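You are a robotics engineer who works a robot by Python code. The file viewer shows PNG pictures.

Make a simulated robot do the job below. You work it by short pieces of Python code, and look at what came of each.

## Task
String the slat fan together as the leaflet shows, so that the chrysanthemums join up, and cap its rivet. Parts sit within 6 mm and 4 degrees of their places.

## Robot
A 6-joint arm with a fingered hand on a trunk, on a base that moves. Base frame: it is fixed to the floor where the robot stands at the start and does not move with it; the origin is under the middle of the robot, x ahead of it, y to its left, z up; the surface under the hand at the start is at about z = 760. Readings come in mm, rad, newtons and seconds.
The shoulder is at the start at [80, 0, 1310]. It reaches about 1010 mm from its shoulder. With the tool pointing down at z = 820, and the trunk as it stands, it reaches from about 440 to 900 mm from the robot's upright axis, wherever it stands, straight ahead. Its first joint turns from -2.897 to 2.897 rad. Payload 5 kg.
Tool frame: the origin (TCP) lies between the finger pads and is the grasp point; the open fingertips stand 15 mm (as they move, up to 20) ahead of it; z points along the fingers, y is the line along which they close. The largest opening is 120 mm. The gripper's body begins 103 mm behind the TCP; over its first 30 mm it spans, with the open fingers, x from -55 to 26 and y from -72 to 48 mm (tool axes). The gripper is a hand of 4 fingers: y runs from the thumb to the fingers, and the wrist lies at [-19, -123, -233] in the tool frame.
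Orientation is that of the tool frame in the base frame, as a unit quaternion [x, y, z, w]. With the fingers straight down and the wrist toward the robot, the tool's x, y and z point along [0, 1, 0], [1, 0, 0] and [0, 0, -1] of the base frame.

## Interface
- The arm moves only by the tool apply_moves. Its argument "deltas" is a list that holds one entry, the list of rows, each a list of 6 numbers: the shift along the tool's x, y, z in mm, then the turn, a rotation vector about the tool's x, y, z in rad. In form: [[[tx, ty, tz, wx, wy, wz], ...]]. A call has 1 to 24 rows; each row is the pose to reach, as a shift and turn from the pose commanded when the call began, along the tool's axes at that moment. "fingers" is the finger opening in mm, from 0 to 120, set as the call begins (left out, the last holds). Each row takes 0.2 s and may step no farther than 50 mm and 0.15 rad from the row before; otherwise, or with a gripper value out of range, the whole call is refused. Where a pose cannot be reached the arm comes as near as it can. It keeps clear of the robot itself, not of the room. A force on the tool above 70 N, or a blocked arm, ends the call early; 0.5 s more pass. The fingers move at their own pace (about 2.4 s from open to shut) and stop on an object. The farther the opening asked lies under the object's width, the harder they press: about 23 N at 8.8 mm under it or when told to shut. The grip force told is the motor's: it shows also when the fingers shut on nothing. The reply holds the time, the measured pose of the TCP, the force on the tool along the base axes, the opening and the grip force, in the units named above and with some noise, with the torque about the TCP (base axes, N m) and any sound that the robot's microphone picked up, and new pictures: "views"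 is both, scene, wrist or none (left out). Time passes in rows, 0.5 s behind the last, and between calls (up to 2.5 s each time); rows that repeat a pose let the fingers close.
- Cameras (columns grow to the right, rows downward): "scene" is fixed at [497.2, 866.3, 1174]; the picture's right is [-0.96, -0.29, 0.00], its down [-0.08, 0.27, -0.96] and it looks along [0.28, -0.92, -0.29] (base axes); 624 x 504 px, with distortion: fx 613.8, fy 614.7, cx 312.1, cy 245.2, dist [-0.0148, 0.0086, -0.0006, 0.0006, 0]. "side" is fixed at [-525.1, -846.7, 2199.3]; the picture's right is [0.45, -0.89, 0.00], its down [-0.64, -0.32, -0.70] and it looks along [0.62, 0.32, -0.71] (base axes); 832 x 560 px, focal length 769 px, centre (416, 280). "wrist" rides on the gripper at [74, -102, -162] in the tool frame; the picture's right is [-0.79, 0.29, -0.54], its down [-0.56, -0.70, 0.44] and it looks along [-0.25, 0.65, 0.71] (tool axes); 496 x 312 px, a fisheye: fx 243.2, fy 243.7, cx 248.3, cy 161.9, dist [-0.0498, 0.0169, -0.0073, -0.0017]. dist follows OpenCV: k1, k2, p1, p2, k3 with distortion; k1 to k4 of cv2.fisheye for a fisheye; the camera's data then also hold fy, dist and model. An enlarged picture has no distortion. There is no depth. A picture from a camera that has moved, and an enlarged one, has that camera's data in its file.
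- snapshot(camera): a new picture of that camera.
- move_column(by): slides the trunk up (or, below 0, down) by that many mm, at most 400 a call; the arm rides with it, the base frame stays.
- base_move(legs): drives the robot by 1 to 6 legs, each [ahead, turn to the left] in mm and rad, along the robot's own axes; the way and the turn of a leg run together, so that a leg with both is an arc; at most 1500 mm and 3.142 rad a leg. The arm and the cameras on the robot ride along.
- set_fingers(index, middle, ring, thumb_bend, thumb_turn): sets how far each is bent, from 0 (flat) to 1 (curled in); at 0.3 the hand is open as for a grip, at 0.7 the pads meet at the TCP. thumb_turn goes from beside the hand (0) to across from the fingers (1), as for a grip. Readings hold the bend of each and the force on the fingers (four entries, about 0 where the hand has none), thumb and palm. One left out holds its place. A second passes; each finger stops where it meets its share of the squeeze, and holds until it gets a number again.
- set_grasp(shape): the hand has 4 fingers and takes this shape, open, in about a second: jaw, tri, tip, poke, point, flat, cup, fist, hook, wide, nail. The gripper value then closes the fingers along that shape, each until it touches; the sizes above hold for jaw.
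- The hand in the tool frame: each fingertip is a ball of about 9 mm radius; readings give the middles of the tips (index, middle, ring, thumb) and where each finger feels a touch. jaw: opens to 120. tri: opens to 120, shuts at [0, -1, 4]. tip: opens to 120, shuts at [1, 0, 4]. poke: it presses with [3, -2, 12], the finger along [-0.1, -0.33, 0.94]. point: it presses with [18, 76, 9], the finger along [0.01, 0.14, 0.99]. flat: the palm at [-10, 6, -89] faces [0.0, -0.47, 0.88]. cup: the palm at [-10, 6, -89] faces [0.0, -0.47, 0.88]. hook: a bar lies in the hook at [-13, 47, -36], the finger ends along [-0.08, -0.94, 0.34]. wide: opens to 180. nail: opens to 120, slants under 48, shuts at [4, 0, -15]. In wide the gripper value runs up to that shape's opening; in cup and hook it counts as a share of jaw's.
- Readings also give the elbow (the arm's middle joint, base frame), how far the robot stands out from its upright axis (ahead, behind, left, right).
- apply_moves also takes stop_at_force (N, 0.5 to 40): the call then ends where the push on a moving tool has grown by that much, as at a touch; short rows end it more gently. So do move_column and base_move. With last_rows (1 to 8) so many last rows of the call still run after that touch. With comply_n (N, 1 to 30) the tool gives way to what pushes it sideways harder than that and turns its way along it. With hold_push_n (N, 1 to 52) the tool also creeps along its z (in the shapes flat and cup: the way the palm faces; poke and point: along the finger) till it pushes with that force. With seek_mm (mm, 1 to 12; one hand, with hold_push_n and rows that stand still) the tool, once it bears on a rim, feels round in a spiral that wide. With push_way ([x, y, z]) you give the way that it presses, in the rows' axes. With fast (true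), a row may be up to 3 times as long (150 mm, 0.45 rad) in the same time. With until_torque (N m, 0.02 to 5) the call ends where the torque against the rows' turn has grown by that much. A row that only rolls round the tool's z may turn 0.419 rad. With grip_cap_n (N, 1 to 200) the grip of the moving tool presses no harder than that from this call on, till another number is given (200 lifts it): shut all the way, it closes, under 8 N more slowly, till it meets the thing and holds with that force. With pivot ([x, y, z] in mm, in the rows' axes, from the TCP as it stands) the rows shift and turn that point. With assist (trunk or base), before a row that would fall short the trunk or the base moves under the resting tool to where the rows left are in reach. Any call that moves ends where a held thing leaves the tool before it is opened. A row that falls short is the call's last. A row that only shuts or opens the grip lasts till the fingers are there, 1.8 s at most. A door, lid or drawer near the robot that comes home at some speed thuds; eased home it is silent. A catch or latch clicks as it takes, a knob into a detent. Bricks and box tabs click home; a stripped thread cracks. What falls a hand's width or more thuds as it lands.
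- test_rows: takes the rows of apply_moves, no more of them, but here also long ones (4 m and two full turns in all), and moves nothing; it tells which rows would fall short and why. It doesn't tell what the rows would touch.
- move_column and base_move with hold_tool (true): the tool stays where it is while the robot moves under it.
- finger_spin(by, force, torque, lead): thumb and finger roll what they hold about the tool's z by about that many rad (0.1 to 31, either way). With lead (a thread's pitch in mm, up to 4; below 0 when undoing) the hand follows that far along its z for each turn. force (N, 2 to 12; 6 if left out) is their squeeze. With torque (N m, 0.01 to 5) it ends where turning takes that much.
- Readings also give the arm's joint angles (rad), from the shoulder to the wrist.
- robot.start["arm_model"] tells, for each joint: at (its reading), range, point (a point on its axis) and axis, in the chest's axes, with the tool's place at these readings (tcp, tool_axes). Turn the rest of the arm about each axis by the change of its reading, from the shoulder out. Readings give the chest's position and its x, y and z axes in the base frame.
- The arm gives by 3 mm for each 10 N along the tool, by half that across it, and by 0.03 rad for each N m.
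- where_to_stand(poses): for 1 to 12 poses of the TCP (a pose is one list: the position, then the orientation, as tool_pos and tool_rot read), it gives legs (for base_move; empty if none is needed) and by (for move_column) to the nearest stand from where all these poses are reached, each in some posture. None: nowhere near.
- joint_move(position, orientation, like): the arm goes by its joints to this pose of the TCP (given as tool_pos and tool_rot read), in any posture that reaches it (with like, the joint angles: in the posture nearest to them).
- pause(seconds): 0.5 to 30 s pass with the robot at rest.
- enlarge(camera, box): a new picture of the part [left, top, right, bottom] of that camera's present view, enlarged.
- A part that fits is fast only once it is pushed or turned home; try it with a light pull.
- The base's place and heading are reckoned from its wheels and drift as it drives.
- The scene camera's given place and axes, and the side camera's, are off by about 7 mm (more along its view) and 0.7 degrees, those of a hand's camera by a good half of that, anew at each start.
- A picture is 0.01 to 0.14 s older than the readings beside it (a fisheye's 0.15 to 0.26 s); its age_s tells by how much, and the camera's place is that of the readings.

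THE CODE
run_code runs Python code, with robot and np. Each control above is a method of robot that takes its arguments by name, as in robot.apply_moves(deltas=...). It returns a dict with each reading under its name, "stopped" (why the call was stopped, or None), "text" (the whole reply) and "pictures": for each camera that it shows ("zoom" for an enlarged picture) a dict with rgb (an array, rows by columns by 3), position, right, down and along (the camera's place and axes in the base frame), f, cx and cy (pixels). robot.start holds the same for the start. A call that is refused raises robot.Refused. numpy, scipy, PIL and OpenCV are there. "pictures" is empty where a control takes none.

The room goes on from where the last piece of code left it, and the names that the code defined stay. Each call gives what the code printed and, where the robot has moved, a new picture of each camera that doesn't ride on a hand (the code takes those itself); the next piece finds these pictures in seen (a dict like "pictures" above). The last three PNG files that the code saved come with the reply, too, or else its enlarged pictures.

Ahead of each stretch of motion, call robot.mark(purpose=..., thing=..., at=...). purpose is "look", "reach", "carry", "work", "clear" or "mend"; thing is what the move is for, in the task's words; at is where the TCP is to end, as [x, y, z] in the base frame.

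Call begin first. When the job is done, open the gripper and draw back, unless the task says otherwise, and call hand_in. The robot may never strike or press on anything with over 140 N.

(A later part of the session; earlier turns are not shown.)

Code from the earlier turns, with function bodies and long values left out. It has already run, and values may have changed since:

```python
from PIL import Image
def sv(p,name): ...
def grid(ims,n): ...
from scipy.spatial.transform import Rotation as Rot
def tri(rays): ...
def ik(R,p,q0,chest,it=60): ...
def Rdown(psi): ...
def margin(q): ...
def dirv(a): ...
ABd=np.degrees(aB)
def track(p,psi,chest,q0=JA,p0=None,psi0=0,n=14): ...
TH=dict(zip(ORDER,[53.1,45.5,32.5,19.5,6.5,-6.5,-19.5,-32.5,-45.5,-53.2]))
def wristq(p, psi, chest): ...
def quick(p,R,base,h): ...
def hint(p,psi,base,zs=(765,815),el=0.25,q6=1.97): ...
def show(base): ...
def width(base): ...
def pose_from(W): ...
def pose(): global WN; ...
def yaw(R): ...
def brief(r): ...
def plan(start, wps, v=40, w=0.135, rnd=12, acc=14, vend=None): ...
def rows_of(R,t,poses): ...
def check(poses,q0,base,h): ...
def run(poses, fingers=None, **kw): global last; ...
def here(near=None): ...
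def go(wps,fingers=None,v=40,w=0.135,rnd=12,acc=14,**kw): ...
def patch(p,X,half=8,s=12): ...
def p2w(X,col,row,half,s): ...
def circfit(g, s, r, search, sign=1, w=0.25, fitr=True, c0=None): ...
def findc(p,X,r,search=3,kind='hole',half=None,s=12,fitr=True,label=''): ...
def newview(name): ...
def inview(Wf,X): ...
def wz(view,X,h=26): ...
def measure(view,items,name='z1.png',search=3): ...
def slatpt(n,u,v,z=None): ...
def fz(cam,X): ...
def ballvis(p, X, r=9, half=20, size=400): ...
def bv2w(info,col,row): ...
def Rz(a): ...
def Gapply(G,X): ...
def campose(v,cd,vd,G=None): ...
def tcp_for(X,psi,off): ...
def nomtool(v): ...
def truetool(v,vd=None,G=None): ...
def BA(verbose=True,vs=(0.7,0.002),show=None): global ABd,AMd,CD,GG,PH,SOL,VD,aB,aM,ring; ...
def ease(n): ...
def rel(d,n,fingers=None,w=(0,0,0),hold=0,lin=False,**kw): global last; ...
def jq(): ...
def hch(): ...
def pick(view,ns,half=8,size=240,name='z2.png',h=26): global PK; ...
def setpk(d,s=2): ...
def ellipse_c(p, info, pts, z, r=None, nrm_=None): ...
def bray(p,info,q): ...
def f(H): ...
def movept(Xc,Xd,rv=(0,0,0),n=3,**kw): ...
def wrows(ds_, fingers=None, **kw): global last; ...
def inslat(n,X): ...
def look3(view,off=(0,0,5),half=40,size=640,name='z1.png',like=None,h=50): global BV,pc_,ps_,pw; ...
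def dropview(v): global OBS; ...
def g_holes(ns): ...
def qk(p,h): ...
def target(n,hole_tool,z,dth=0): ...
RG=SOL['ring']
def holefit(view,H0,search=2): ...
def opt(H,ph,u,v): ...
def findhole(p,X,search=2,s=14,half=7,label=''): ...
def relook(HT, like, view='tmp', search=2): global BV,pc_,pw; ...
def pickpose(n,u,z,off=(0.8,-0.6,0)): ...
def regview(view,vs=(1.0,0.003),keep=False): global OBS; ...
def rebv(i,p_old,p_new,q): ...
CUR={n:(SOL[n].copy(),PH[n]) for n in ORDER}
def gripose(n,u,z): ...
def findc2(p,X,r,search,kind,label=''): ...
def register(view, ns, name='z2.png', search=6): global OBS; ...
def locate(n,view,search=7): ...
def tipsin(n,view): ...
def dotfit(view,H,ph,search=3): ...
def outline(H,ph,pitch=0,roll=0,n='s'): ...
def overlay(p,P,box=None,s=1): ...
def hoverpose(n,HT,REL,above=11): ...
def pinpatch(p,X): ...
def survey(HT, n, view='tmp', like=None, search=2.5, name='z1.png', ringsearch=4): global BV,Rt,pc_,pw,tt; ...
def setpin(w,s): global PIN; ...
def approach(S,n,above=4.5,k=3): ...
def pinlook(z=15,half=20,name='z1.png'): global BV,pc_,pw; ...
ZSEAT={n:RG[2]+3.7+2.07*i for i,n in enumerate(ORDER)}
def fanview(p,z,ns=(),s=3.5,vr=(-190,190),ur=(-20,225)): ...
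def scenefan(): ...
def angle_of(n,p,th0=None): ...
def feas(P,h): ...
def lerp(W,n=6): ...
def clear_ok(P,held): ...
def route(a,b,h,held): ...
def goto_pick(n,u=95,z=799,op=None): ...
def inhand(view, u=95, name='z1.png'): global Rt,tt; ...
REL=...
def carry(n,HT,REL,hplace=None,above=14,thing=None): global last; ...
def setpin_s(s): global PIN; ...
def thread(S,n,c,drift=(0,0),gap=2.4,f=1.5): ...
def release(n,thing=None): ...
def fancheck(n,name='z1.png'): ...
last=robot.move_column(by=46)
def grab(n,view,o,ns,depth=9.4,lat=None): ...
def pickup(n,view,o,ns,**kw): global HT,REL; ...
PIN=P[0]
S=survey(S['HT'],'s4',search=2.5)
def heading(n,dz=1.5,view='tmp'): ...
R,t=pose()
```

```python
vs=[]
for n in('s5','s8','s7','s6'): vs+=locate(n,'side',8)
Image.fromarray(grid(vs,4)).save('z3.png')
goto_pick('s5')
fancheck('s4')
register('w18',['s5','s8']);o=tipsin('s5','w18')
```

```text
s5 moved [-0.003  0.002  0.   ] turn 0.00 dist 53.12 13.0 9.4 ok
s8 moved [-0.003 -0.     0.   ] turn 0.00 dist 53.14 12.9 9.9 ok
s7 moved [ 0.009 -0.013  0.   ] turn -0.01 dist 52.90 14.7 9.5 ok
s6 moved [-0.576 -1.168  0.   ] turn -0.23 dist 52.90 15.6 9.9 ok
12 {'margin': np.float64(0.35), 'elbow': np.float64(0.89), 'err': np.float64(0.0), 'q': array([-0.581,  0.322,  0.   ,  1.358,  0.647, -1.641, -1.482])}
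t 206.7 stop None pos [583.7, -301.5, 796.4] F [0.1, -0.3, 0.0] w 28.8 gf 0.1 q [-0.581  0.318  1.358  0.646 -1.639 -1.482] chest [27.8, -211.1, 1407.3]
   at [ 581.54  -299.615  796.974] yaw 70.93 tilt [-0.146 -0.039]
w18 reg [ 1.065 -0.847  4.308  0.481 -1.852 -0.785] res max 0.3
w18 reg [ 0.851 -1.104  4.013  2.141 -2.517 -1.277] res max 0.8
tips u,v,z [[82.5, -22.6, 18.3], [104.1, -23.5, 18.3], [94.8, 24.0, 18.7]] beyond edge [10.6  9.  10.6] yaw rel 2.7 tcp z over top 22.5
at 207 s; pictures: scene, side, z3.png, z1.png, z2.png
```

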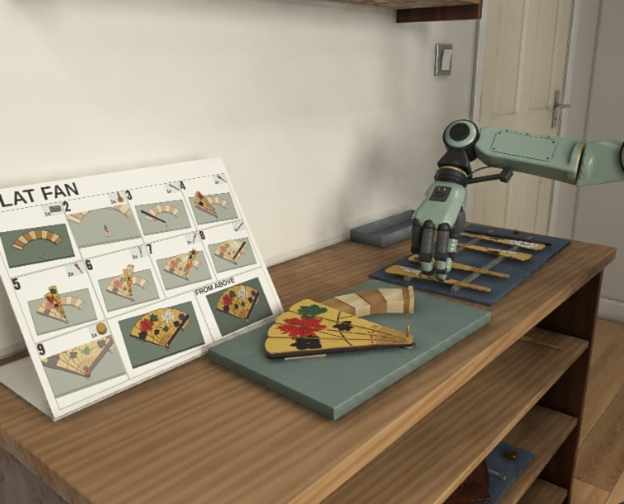

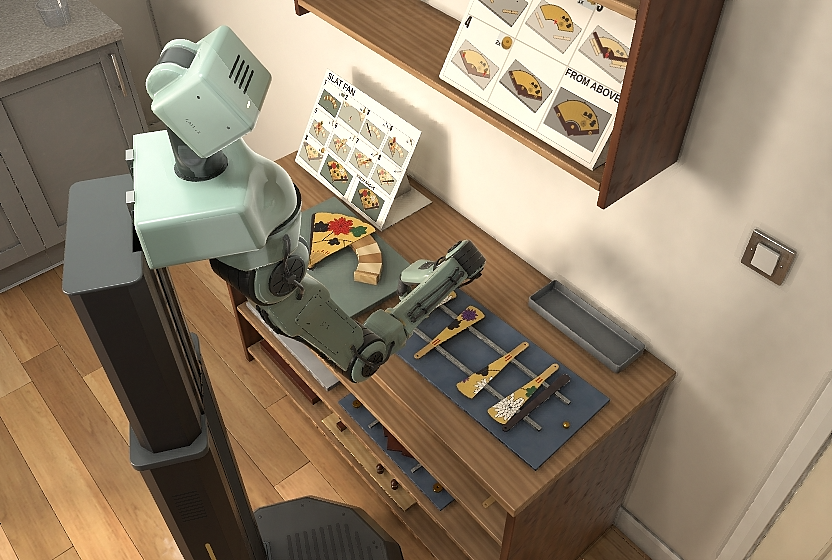

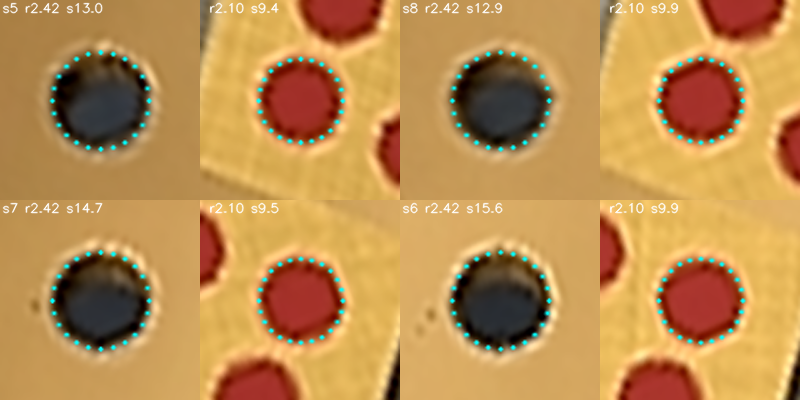

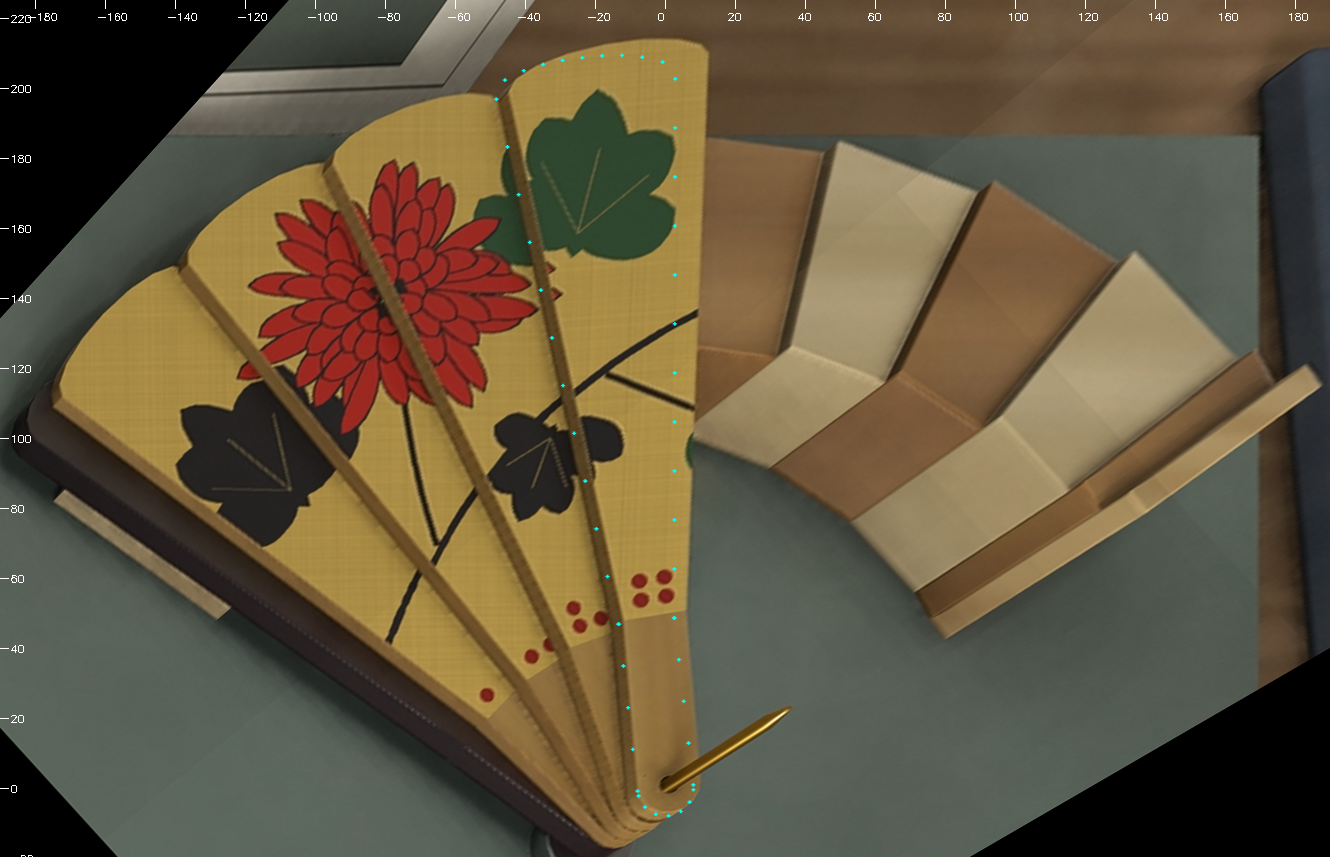

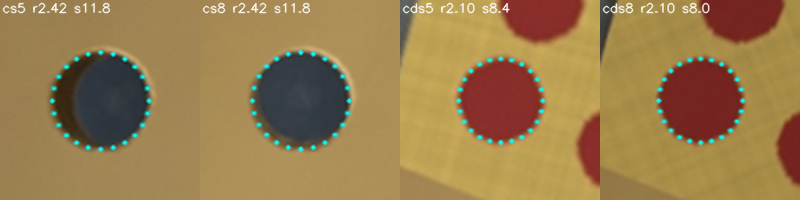

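```python
print(ZSEAT,RG,PIN)
Hc=np.r_[RG[:2],ZSEAT['s4']];ph=ABd+TH['s4']
vs=[]
for X in (opt(Hc,ph,200,22),opt(Hc,ph,200,-22),opt(Hc,ph,140,20)):
    for cam in('scene','side'):
        p=fz(cam,X);vs.append(ballvis(p,X,0,25,500)[0])
Image.fromarray(grid(vs[0::2]+vs[1::2],3)).save('z1.png')
```

```text
{'g1': np.float64(787.5040949542953), 's1': np.float64(789.5740949542953), 's2': np.float64(791.6440949542953), 's3': np.float64(793.7140949542953), 's4': np.float64(795.7840949542953), 's5': np.float64(797.8540949542953), 's6': np.float64(799.9240949542952), 's7': np.float64(801.9940949542953), 's8': np.float64(804.0640949542952), 'g2': np.float64(807.7640949542953)} [609.403  20.527 783.804] [609.109  20.763 813.888]
at 207 s; pictures: z1.png
```

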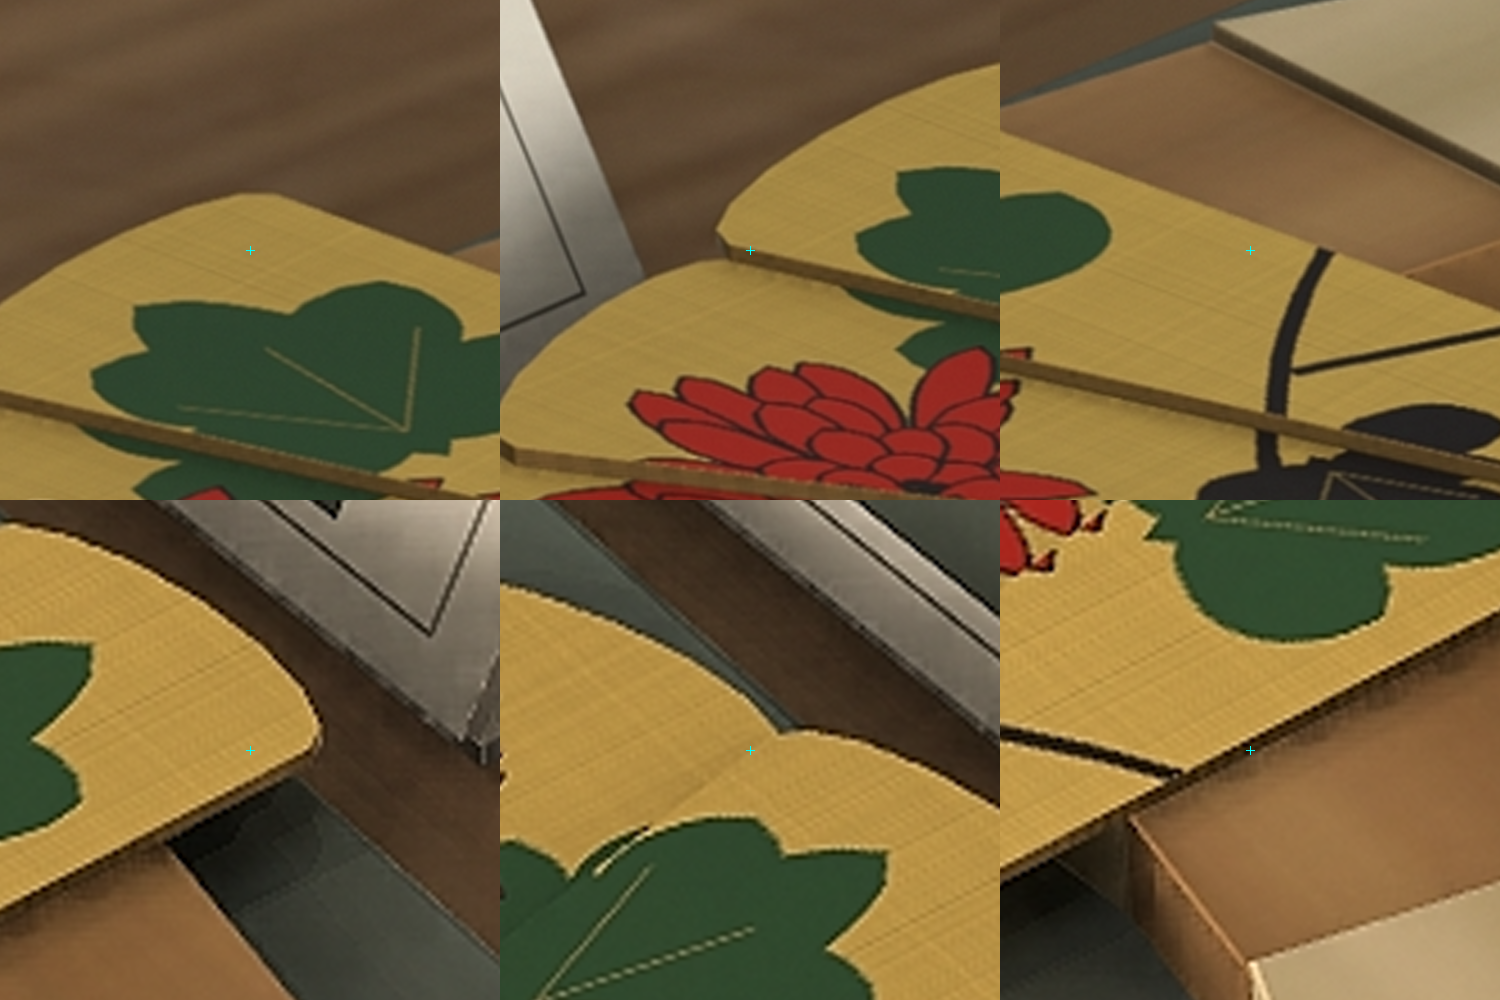

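```python
def two(X,half=14,size=600):
    P2=[fz(c,X) for c in('scene','side')];B=[ballvis(p,X,0,half,size) for p in P2];return P2,B
TW=[two(opt(Hc,ph,132,14)),two(opt(Hc,ph,162,-4)),two(opt(Hc,ph,57,0))]
Image.fromarray(grid([t[1][0][0] for t in TW]+[t[1][1][0] for t in TW],3)).save('z1.png')
```

```text
at 207 s; pictures: z1.png
```

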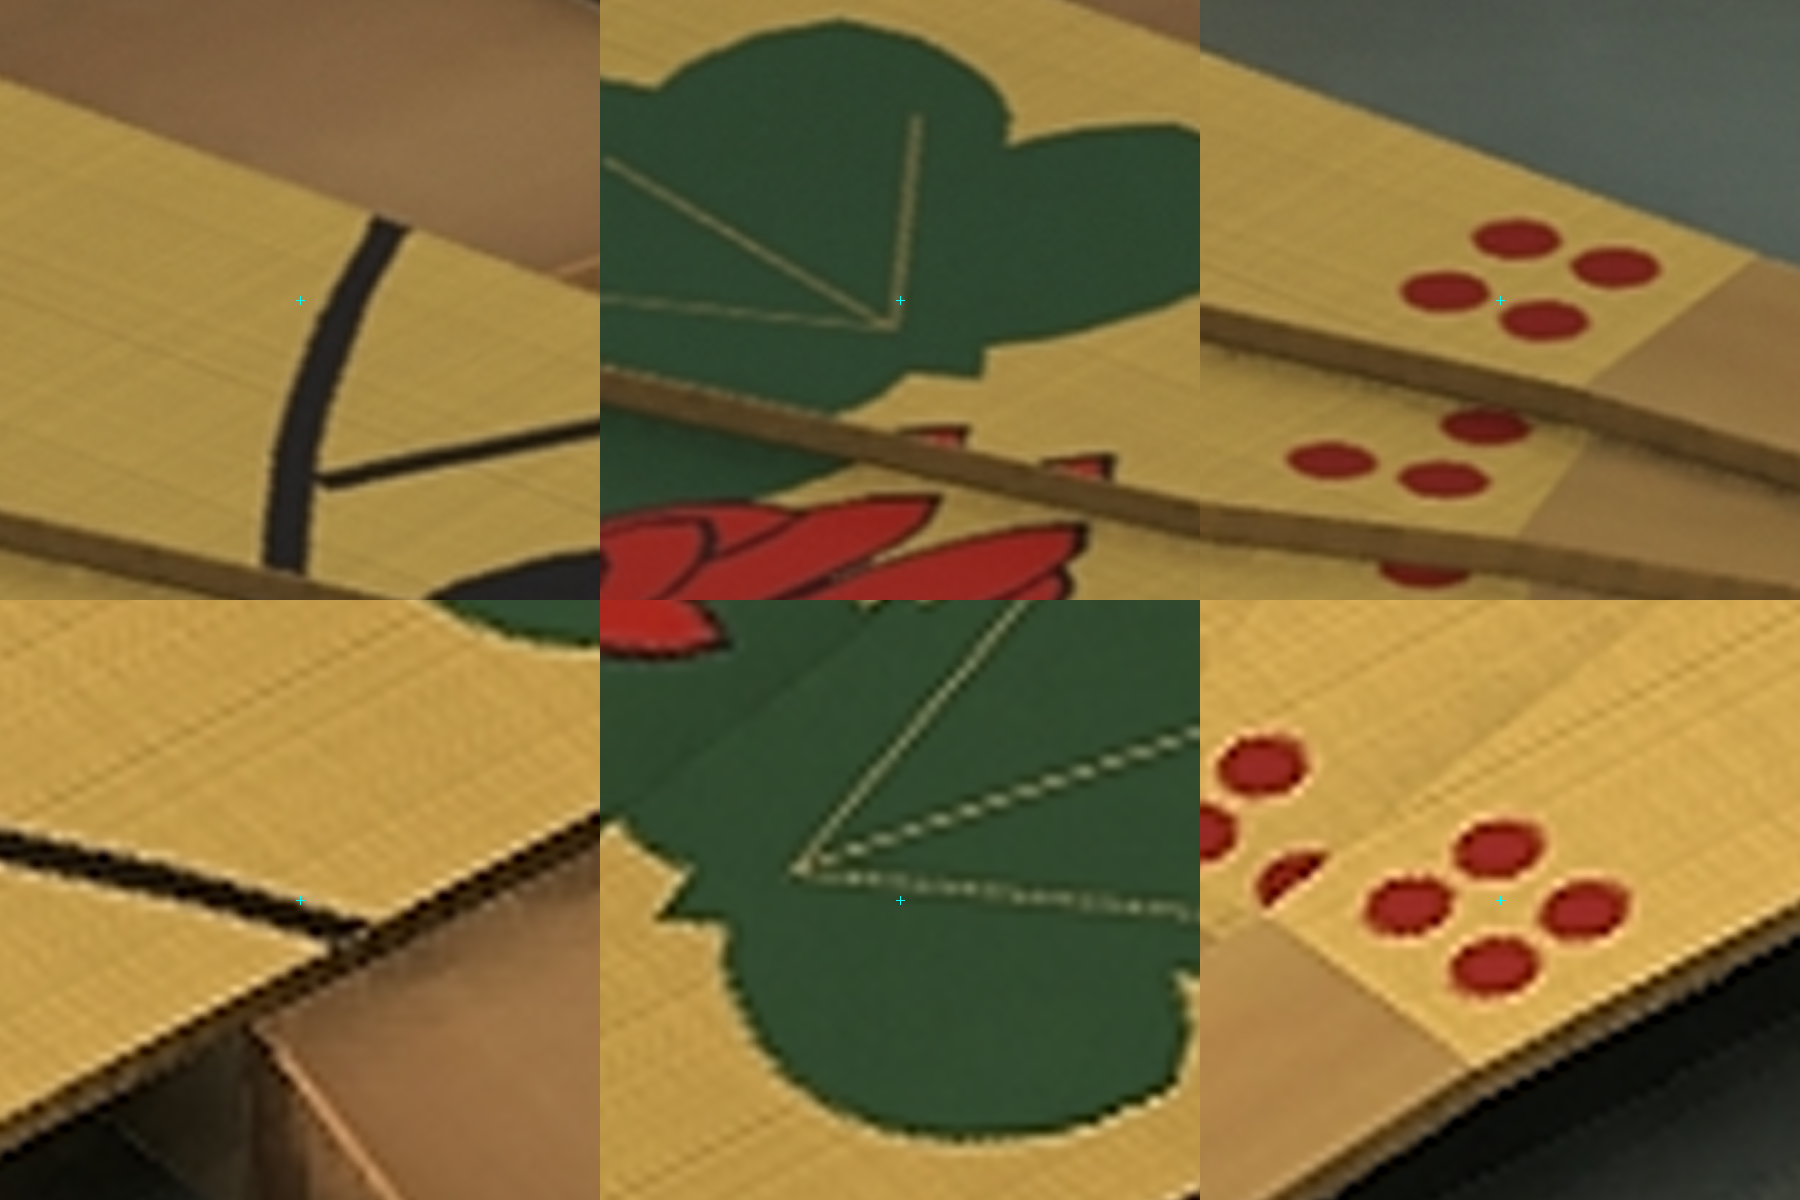

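```python
def t2(T,a,b):
    X,e=tri([bray(T[0][0],T[1][0][1],a),bray(T[0][1],T[1][1][1],b)]);d=X-Hc
    print('u %.1f v %.1f dz %.2f miss %.2f'%(d@dirv(ph),d@dirv(ph-90),d[2],e[0]));return X
t2(TW[0],(393,223),(350,335))
t2(TW[1],(295,326),(196,272))
t2(TW[2],(344,320),(208,306));t2(TW[2],(416,268),(294,366));t2(TW[2],(317,239),(385,310));t2(TW[2],(245,292),(298,249))
t2(TW[2],(132,460),(62,167))
```

```text
u 130.5 v 19.5 dz 2.41 miss 0.00
u 159.3 v -8.2 dz 0.78 miss 0.01
u 53.3 v -2.2 dz 0.69 miss 0.05
u 53.2 v 4.2 dz 1.12 miss 0.02
u 58.7 v 4.3 dz 1.14 miss 0.01
u 58.7 v -2.1 dz 0.70 miss 0.02
u 56.1 v -16.6 dz -1.90 miss 0.05
at 207 s; pictures: none, as the robot has not moved
```

```python
psi=ph+90
al=15
lean=-np.radians(al)*dirv(ph)
for sg in(1,-1):
    Rl=Rot.from_rotvec(sg*lean).as_matrix()@Rdown(psi);print(sg,Rl@[0.8,-23.9,3.8],Rl@[10.9,23.2,4.3])
print(dirv(ph),dirv(ph-90))
```

```text
1 [ -9.22  -22.248   2.515] [ -2.708  23.77  -10.158]
-1 [ -8.527 -20.407  -9.856] [-1.924 25.854  1.851]
[ 0.936 -0.352  0.   ] [-0.352 -0.936  0.   ]
at 207 s; pictures: none, as the robot has not moved
```

```python
lean=np.radians(al)*dirv(ph)
Rl=Rot.from_rotvec(lean).as_matrix()@Rdown(psi)
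Xth=opt(Hc,ph,102,30.5);Xth[2]=801
g=np.r_[Xth-Rl@[0.8,-23.9,3.8],psi];h0=here()
W=[np.r_[h0[:2],h0[2]+34,h0[3]],g+[0,0,34,0],g]
ps=plan(h0,W,rnd=14);n=len(ps);print(n,g)
wl=np.clip((np.arange(1,n+1)-2)/(n-5),0,1);wl=wl*wl*(3-2*wl)
PS=[np.r_[p,lean*k] for p,k in zip(ps,wl)]
R,t=pose();r=robot.test_rows(deltas=[rows_of(R,t,PS)]);print(r['text'][:600])
print(np.round(PS,2))
```

```text
12 [702.671 -23.513 810.856  69.394]
every row is in reach
fingertips at the last pose, as now bent (base frame): [[701.0, 1.0, 814.0], [722.0, -7.0, 814.0], [725.0, -60.0, 873.0], [695.0, -46.0, 803.0]]
[[ 581.54 -299.61  806.51   70.93    0.     -0.      0.  ]
 [ 582.81 -296.73  828.65   70.92    0.     -0.      0.  ]
 [ 596.61 -265.26  832.7    70.74    0.01   -0.01    0.  ]
 [ 611.75 -230.76  834.44   70.55    0.05   -0.02    0.  ]
 [ 626.88 -196.27  836.17   70.36    0.1    -0.04    0.  ]
 [ 642.01 -161.77  837.9    70.16    0.15   -0.06    0.  ]
 [ 657.15 -127.28  839.64   69.97    0.2    -0.07    0.  ]
 [ 672.28  -92.78  841.37   69.78    0.23   -0.09    0.  ]
 [ 687.41  -58.29  843.11   69.59    0.25   -0.09    0.  ]
 [ 701.33  -26.58  842.39   69.41    0.25   -0.09    0.  ]
 [ 702.67  -23.51  820.39   69.39    0.25   -0.09    0.  ]
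 [ 702.67  -23.51  810.86   69.39    0.25   -0.09    0.  ]]
at 207 s; pictures: scene, side
```

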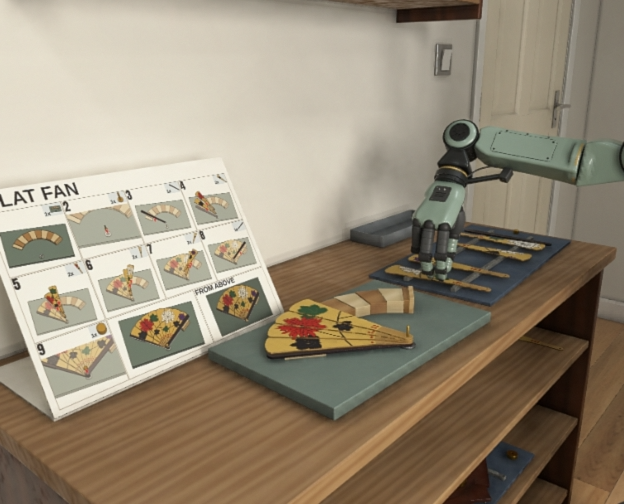

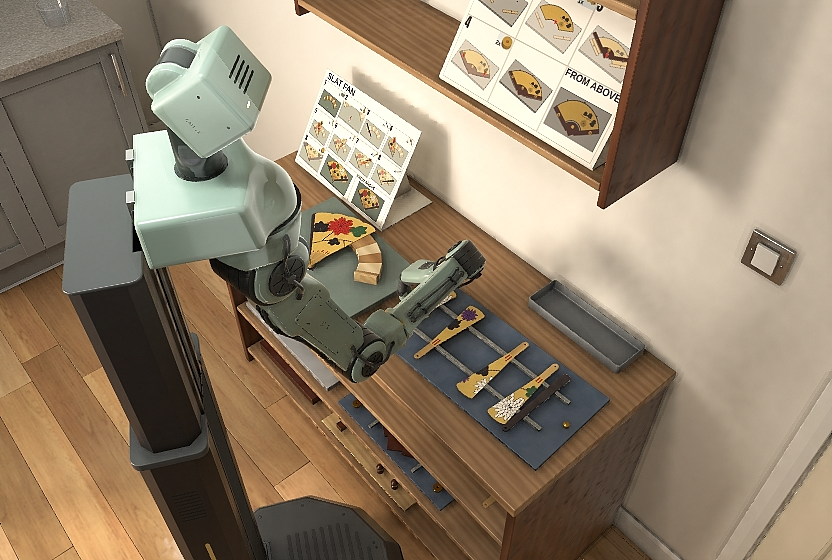

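```python
W=[np.r_[h0[:2],h0[2]+42,h0[3]],g+[0,0,38,0],g]
ps=plan(h0,W,rnd=14);n=len(ps)
wl=np.clip((np.arange(1,n+1)-2)/(n-5),0,1);wl=wl*wl*(3-2*wl)
PS=[np.r_[p,lean*k] for p,k in zip(ps,wl)]
robot.mark(purpose='mend',thing='slat 4',at=[float(x) for x in g[:3]])
run(PS)
def ringview(view='tmp',search=5):
    dropview(view);newview(view);VD[view]=np.zeros(6)
    p=wz(view,RG,30);Y,v0,s0=findc(p,RG,12.95,search,'disc',fitr=False,label='ring');VD[view][:3]+=RG-Y;print('ring shift',RG-Y,s0);return v0
def tipsfan(view='tmp'):
    Rt,tt=truetool(view);out=[]
    for i in(0,1,3):
        X=tt+Rt@np.array(last['fingertips'][i]);d=X-Hc;out.append(X);print(i,'u %.1f v %.1f z %.1f'%(d@dirv(ph),d@dirv(ph-90),X[2]))
    return out
v0=ringview();T=tipsfan()
Image.fromarray(grid([ballvis(p,T[2],9,30,600)[0] for p in(wz('tmp',T[2],40),fz('scene',T[2]))],2)).save('z1.png')
```

```text
t 209.5 stop None pos [702.8, -25.1, 812.2] F [-0.3, 0.3, -0.9] w 28.8 gf 0.1 q [-1.007  0.572  0.873  0.887 -1.115 -1.36 ] chest [27.7, -210.8, 1407.3]
   at [701.349 -25.564 813.54 ] yaw 69.40 tilt [ 5.174 13.777]
ring shift [ 0.976 -0.068  0.   ] 6.386036981122891
0 u 92.3 v -13.0 z 815.3
1 u 113.9 v -12.9 z 815.3
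3 u 102.4 v 32.6 z 803.7
at 209 s; pictures: scene, side, z1.png
```

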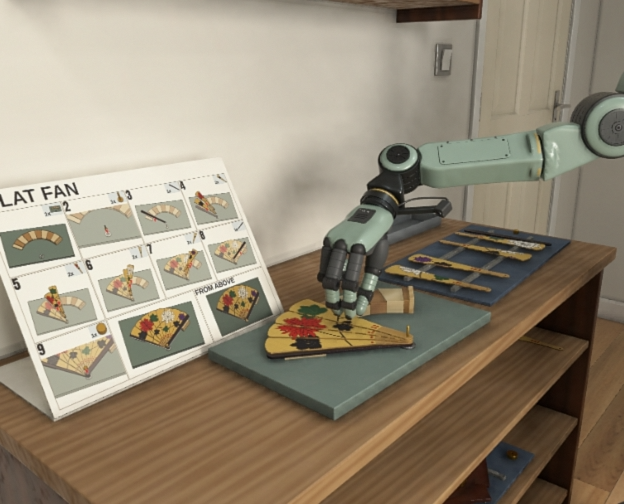

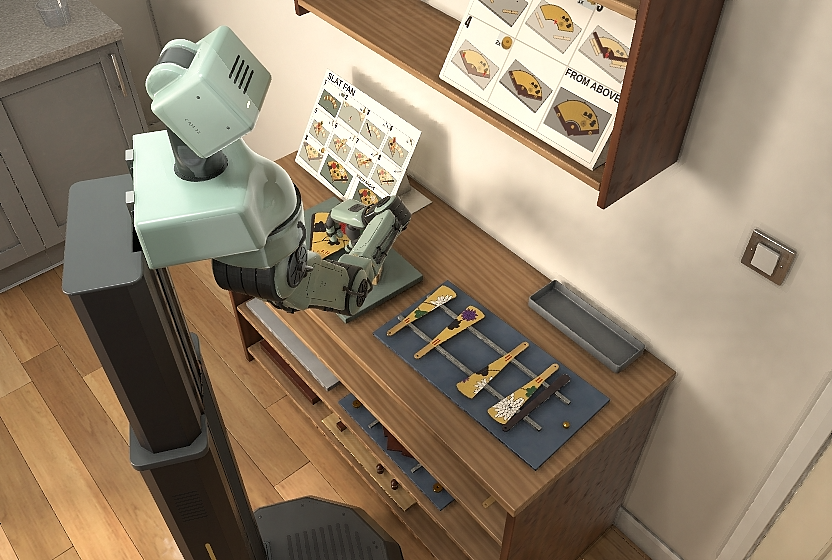

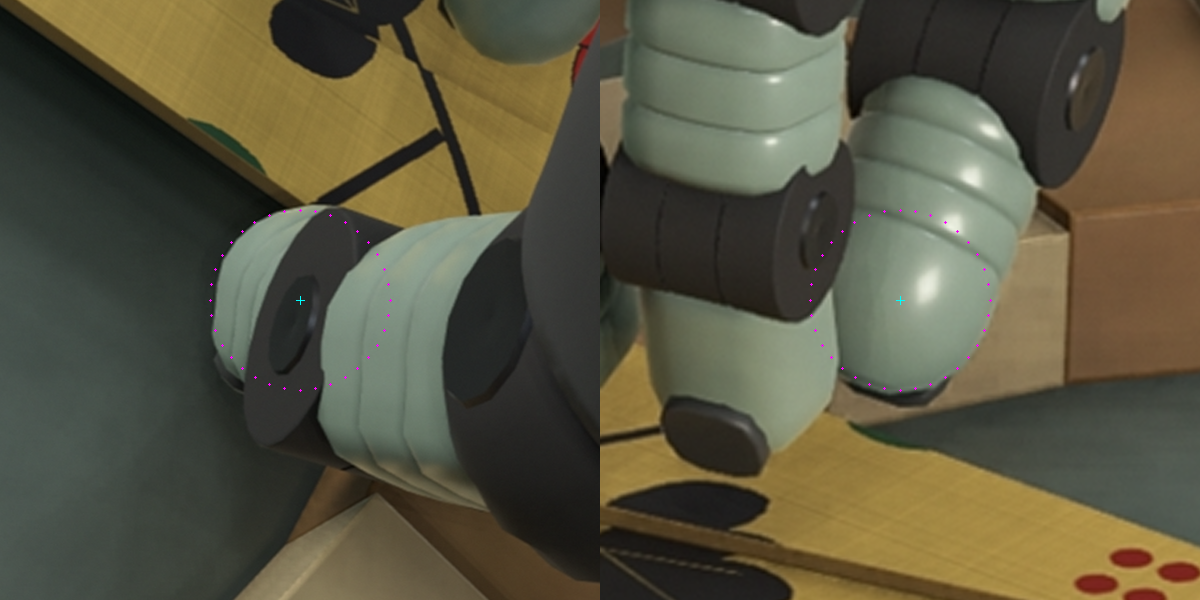

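```python
e=-dirv(ph-90)
wrows([e*2+[0,0,-2.2],e*5+[0,0,-4.2],e*7.5+[0,0,-4.2],e*9.5+[0,0,-4.2],e*11+[0,0,-4.2],e*11+[0,0,-4.2]],stop_at_force=2.5)
v0=ringview();T=tipsfan()
PF=scenefan();Image.fromarray(fanview(PF,ZSEAT['s4'],['s4'],3.5)).save('z1.png')
Hh=np.r_[RG[:2],ZSEAT['s4']];pwd,Y1,v1,s1=dotfit('tmp',Hh,ph);d=Y1-Hh;print('dot',d@dirv(ph),d@dirv(ph-90),s1)
X=opt(Hc,ph,52.9,-3.17);Y,v2,s2=findc2(fz('scene',X),X,2.1,3,'dot');d=Y-Hh;print('dot scene',d@dirv(ph),d@dirv(ph-90),s2)
pinlook(z=ZSEAT['s4']-RG[2]+8,name='z2.png')
```

```text
t 210.8 stop None pos [706.9, -14.9, 807.3] F [0.5, -0.7, 0.0] w 28.8 gf 0.1 q [-1.026  0.597  0.817  0.895 -1.08  -1.375] chest [27.5, -211.1, 1407.3]
   at [707.615 -14.073 807.815] moved [ 6.267 11.491 -5.725] yaw 69.35 tilt [ 5.253 13.738] None [0.0, 0.0, 0.1, 0.1, 0.0, 0.1]
ring shift [-0.821 -1.479  0.   ] 6.633121814477243
0 u 93.0 v -24.0 z 809.6
1 u 114.6 v -23.9 z 809.6
3 u 103.0 v 21.6 z 798.0
dot 53.04891099597712 -3.789105007000289 7.822522625465329
dot scene 52.91776537306097 -4.295985083491266 6.016797946188427
expected hole-pin [ 12.629   6.417 -21.956] ring score 6.5
at 211 s; pictures: scene, side, z1.png, z2.png
```

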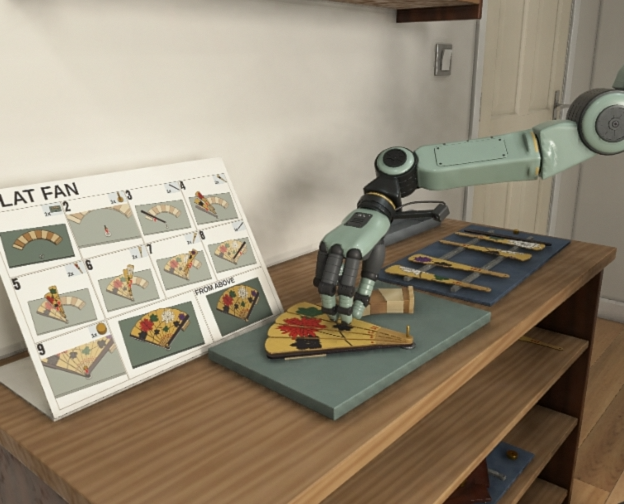

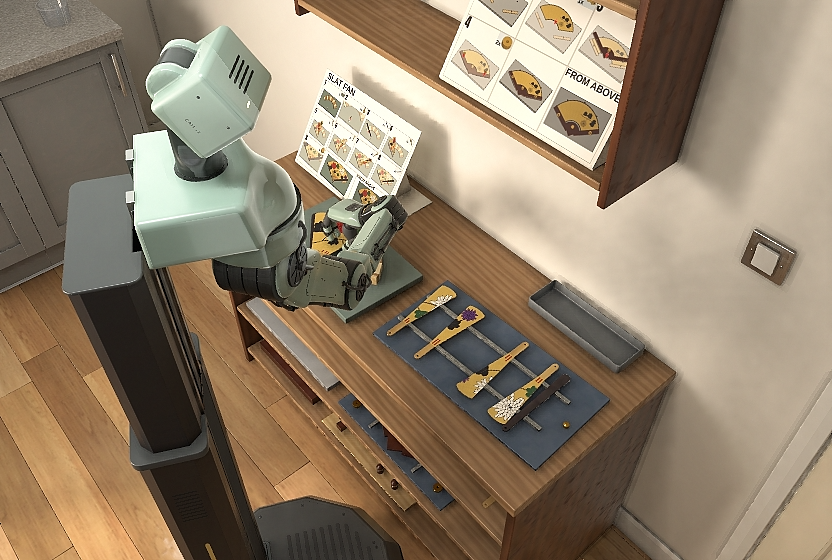

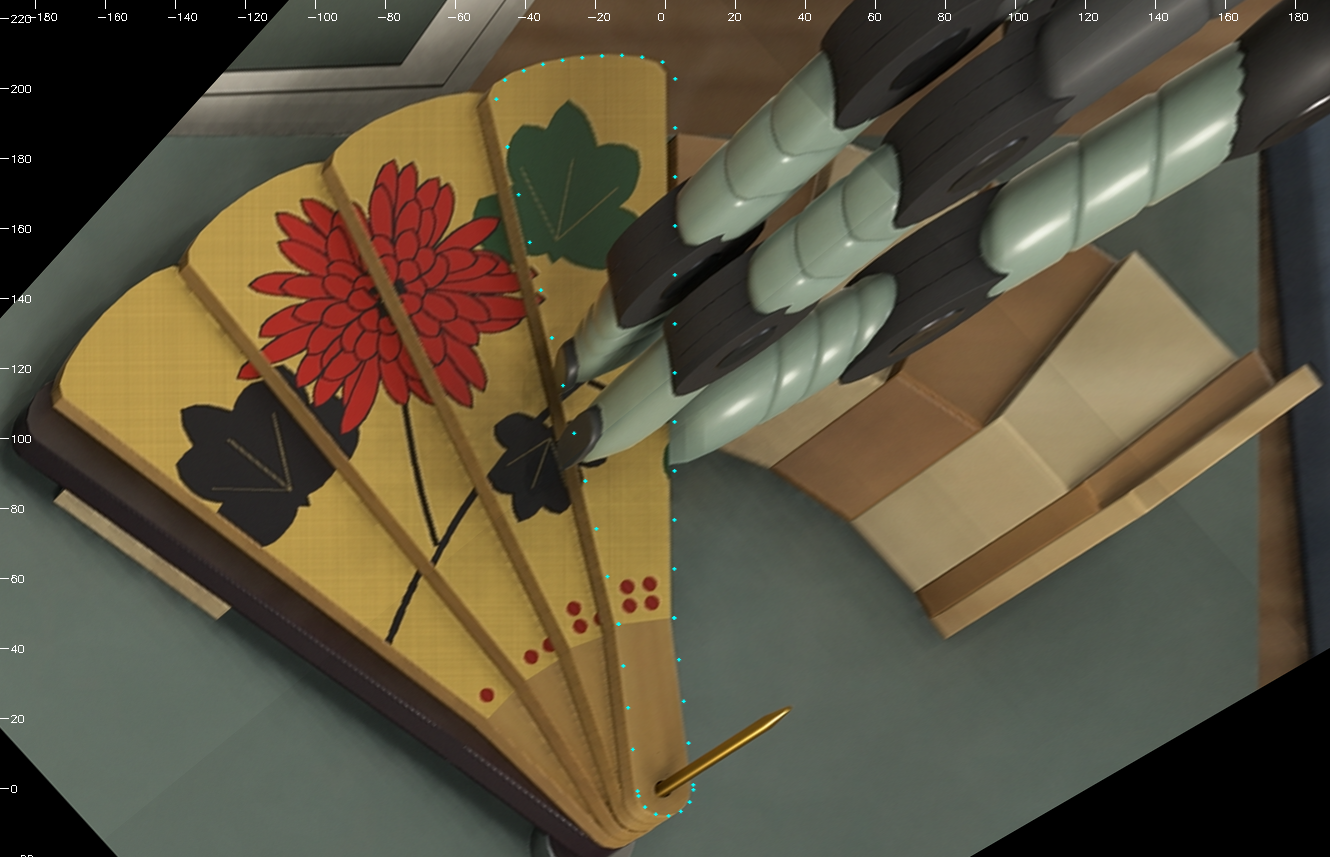

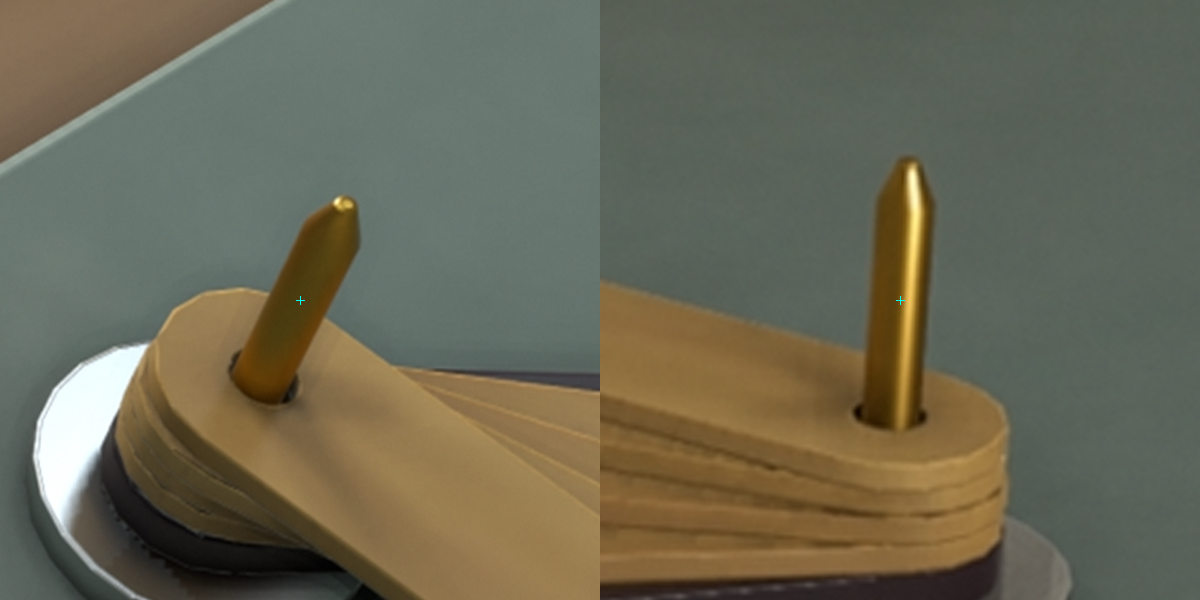

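```python
n='s5';g=gripose(n,95,797);h0=here()
robot.mark(purpose='reach',thing='slat 5',at=[float(g[0]),float(g[1]),788.])
W=[h0+np.r_[-e[:2]*4,14,0],h0+np.r_[-e[:2]*6,44,0],g+[0,0,36,0],g]
ps=plan(h0,W,rnd=12);k=len(ps)
wl=np.clip((np.arange(1,k+1)-2)/(k-5),0,1);wl=1-wl*wl*(3-2*wl)
PS=[np.r_[p,lean*a] for p,a in zip(ps,wl)];print(np.round(PS,1))
run(PS)
register('w19',['s5','s8']);o=tipsin('s5','w19')
fancheck('s4')
```

```text
[[ 706.7  -16.5  817.7   69.4    0.2   -0.1    0. ]
 [ 705.7  -19.2  842.2   69.4    0.2   -0.1    0. ]
 [ 693.1  -48.3  849.9   69.5    0.2   -0.1    0. ]
 [ 677.4  -84.3  847.5   69.8    0.2   -0.1    0. ]
 [ 661.8 -120.2  845.1   70.     0.1   -0.1    0. ]
 [ 646.2 -156.2  842.7   70.2    0.1   -0.     0. ]
 [ 630.5 -192.1  840.3   70.5    0.    -0.     0. ]
 [ 614.9 -228.1  837.8   70.7    0.    -0.     0. ]
 [ 599.3 -264.1  835.4   70.9    0.    -0.     0. ]
 [ 584.6 -297.7  831.2   71.1    0.    -0.     0. ]
 [ 583.5 -300.3  807.2   71.2    0.    -0.     0. ]
 [ 583.5 -300.3  797.    71.2    0.    -0.     0. ]]
t 213.7 stop None pos [583.5, -299.5, 796.8] F [-0.5, -0.2, -0.7] w 28.8 gf 0.0 q [-0.581  0.319  1.353  0.649 -1.635 -1.494] chest [27.2, -211.5, 1407.3]
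   at [ 581.964 -299.887  796.548] yaw 71.46 tilt [0.242 0.096]
w19 reg [ 0.723 -0.522  1.076  0.079 -1.223 -0.985] res max 0.2
w19 reg [ 0.688 -0.638  0.822  1.025 -1.107 -0.939] res max 1.0
tips u,v,z [[82.3, -22.5, 14.4], [103.9, -23.6, 14.5], [95.0, 24.0, 14.8]] beyond edge [10.5  9.2 10.5] yaw rel 3.2 tcp z over top 18.7
at 214 s; pictures: scene, side, z2.png, z1.png
```

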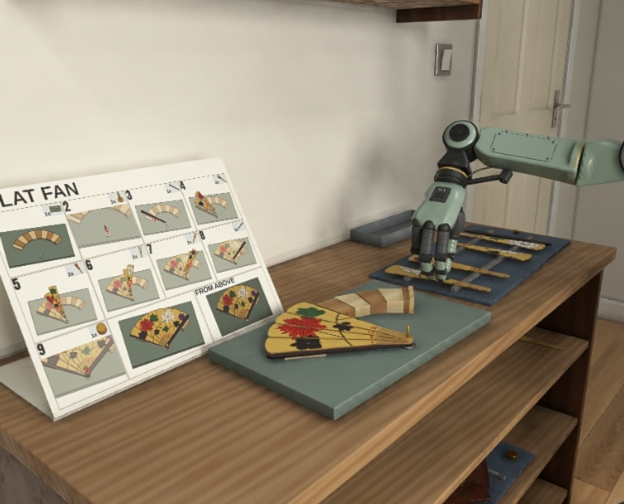

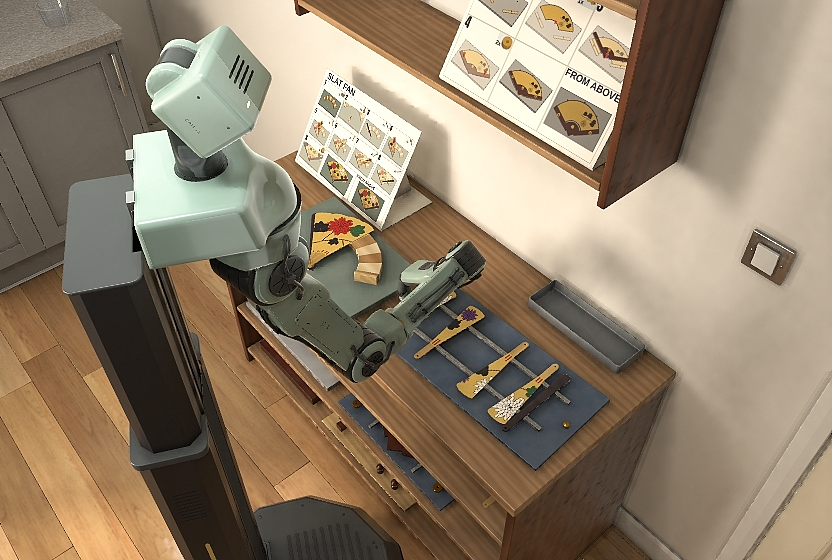

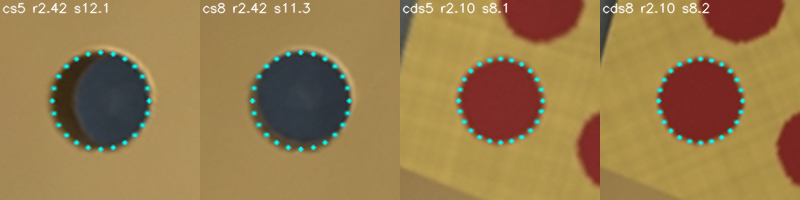

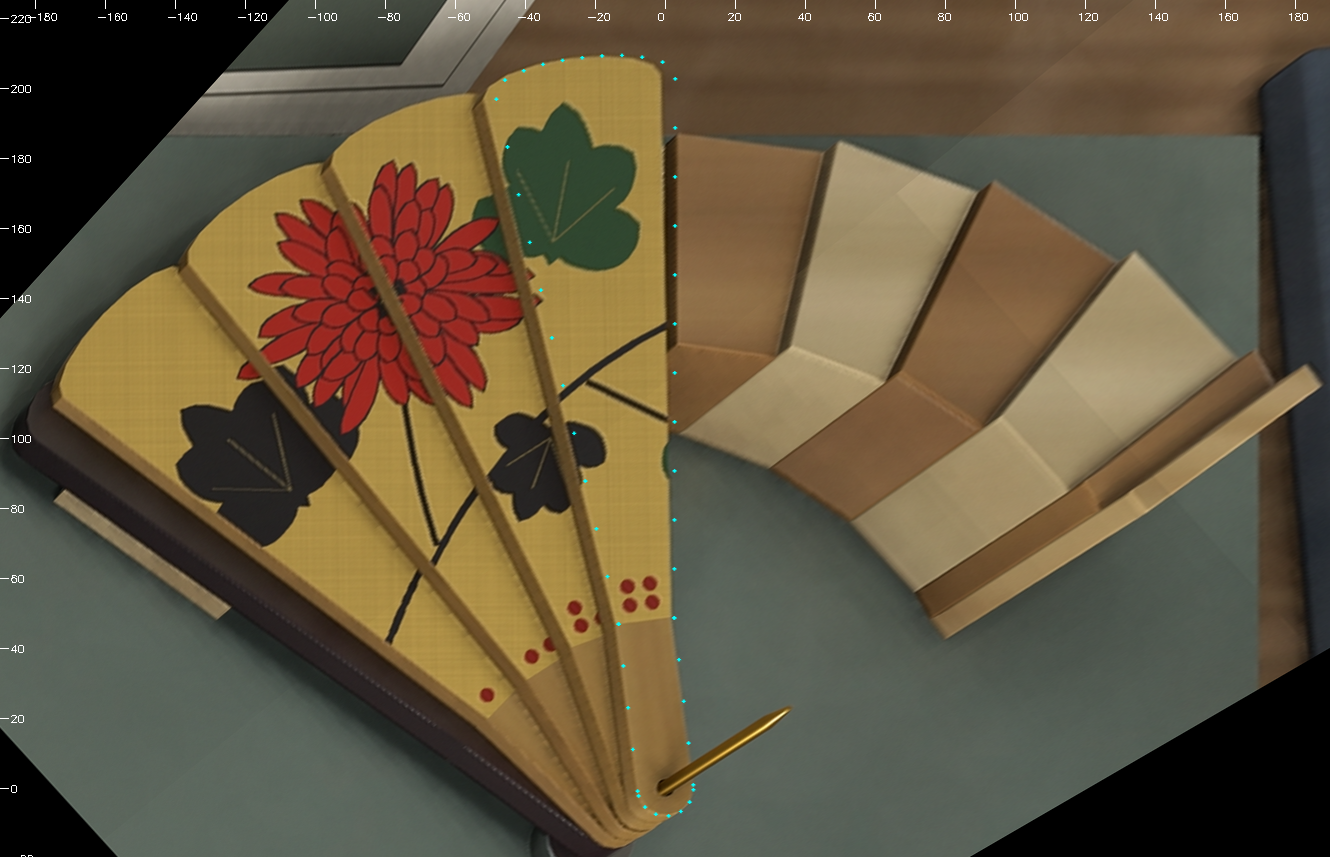

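```python
def tipsvis(view,name='z1.png',ids=(0,1,3),half=20):
    Rt,tt=truetool(view);T=[tt+Rt@np.array(last['fingertips'][i]) for i in ids]
    Image.fromarray(grid([ballvis(fz('scene',X),X,9,half,500)[0] for X in T]+[ballvis(fz('side',X),X,9,half,500)[0] for X in T],3)).save(name)
tipsvis('w19')
```

```text
at 214 s; pictures: z1.png
```

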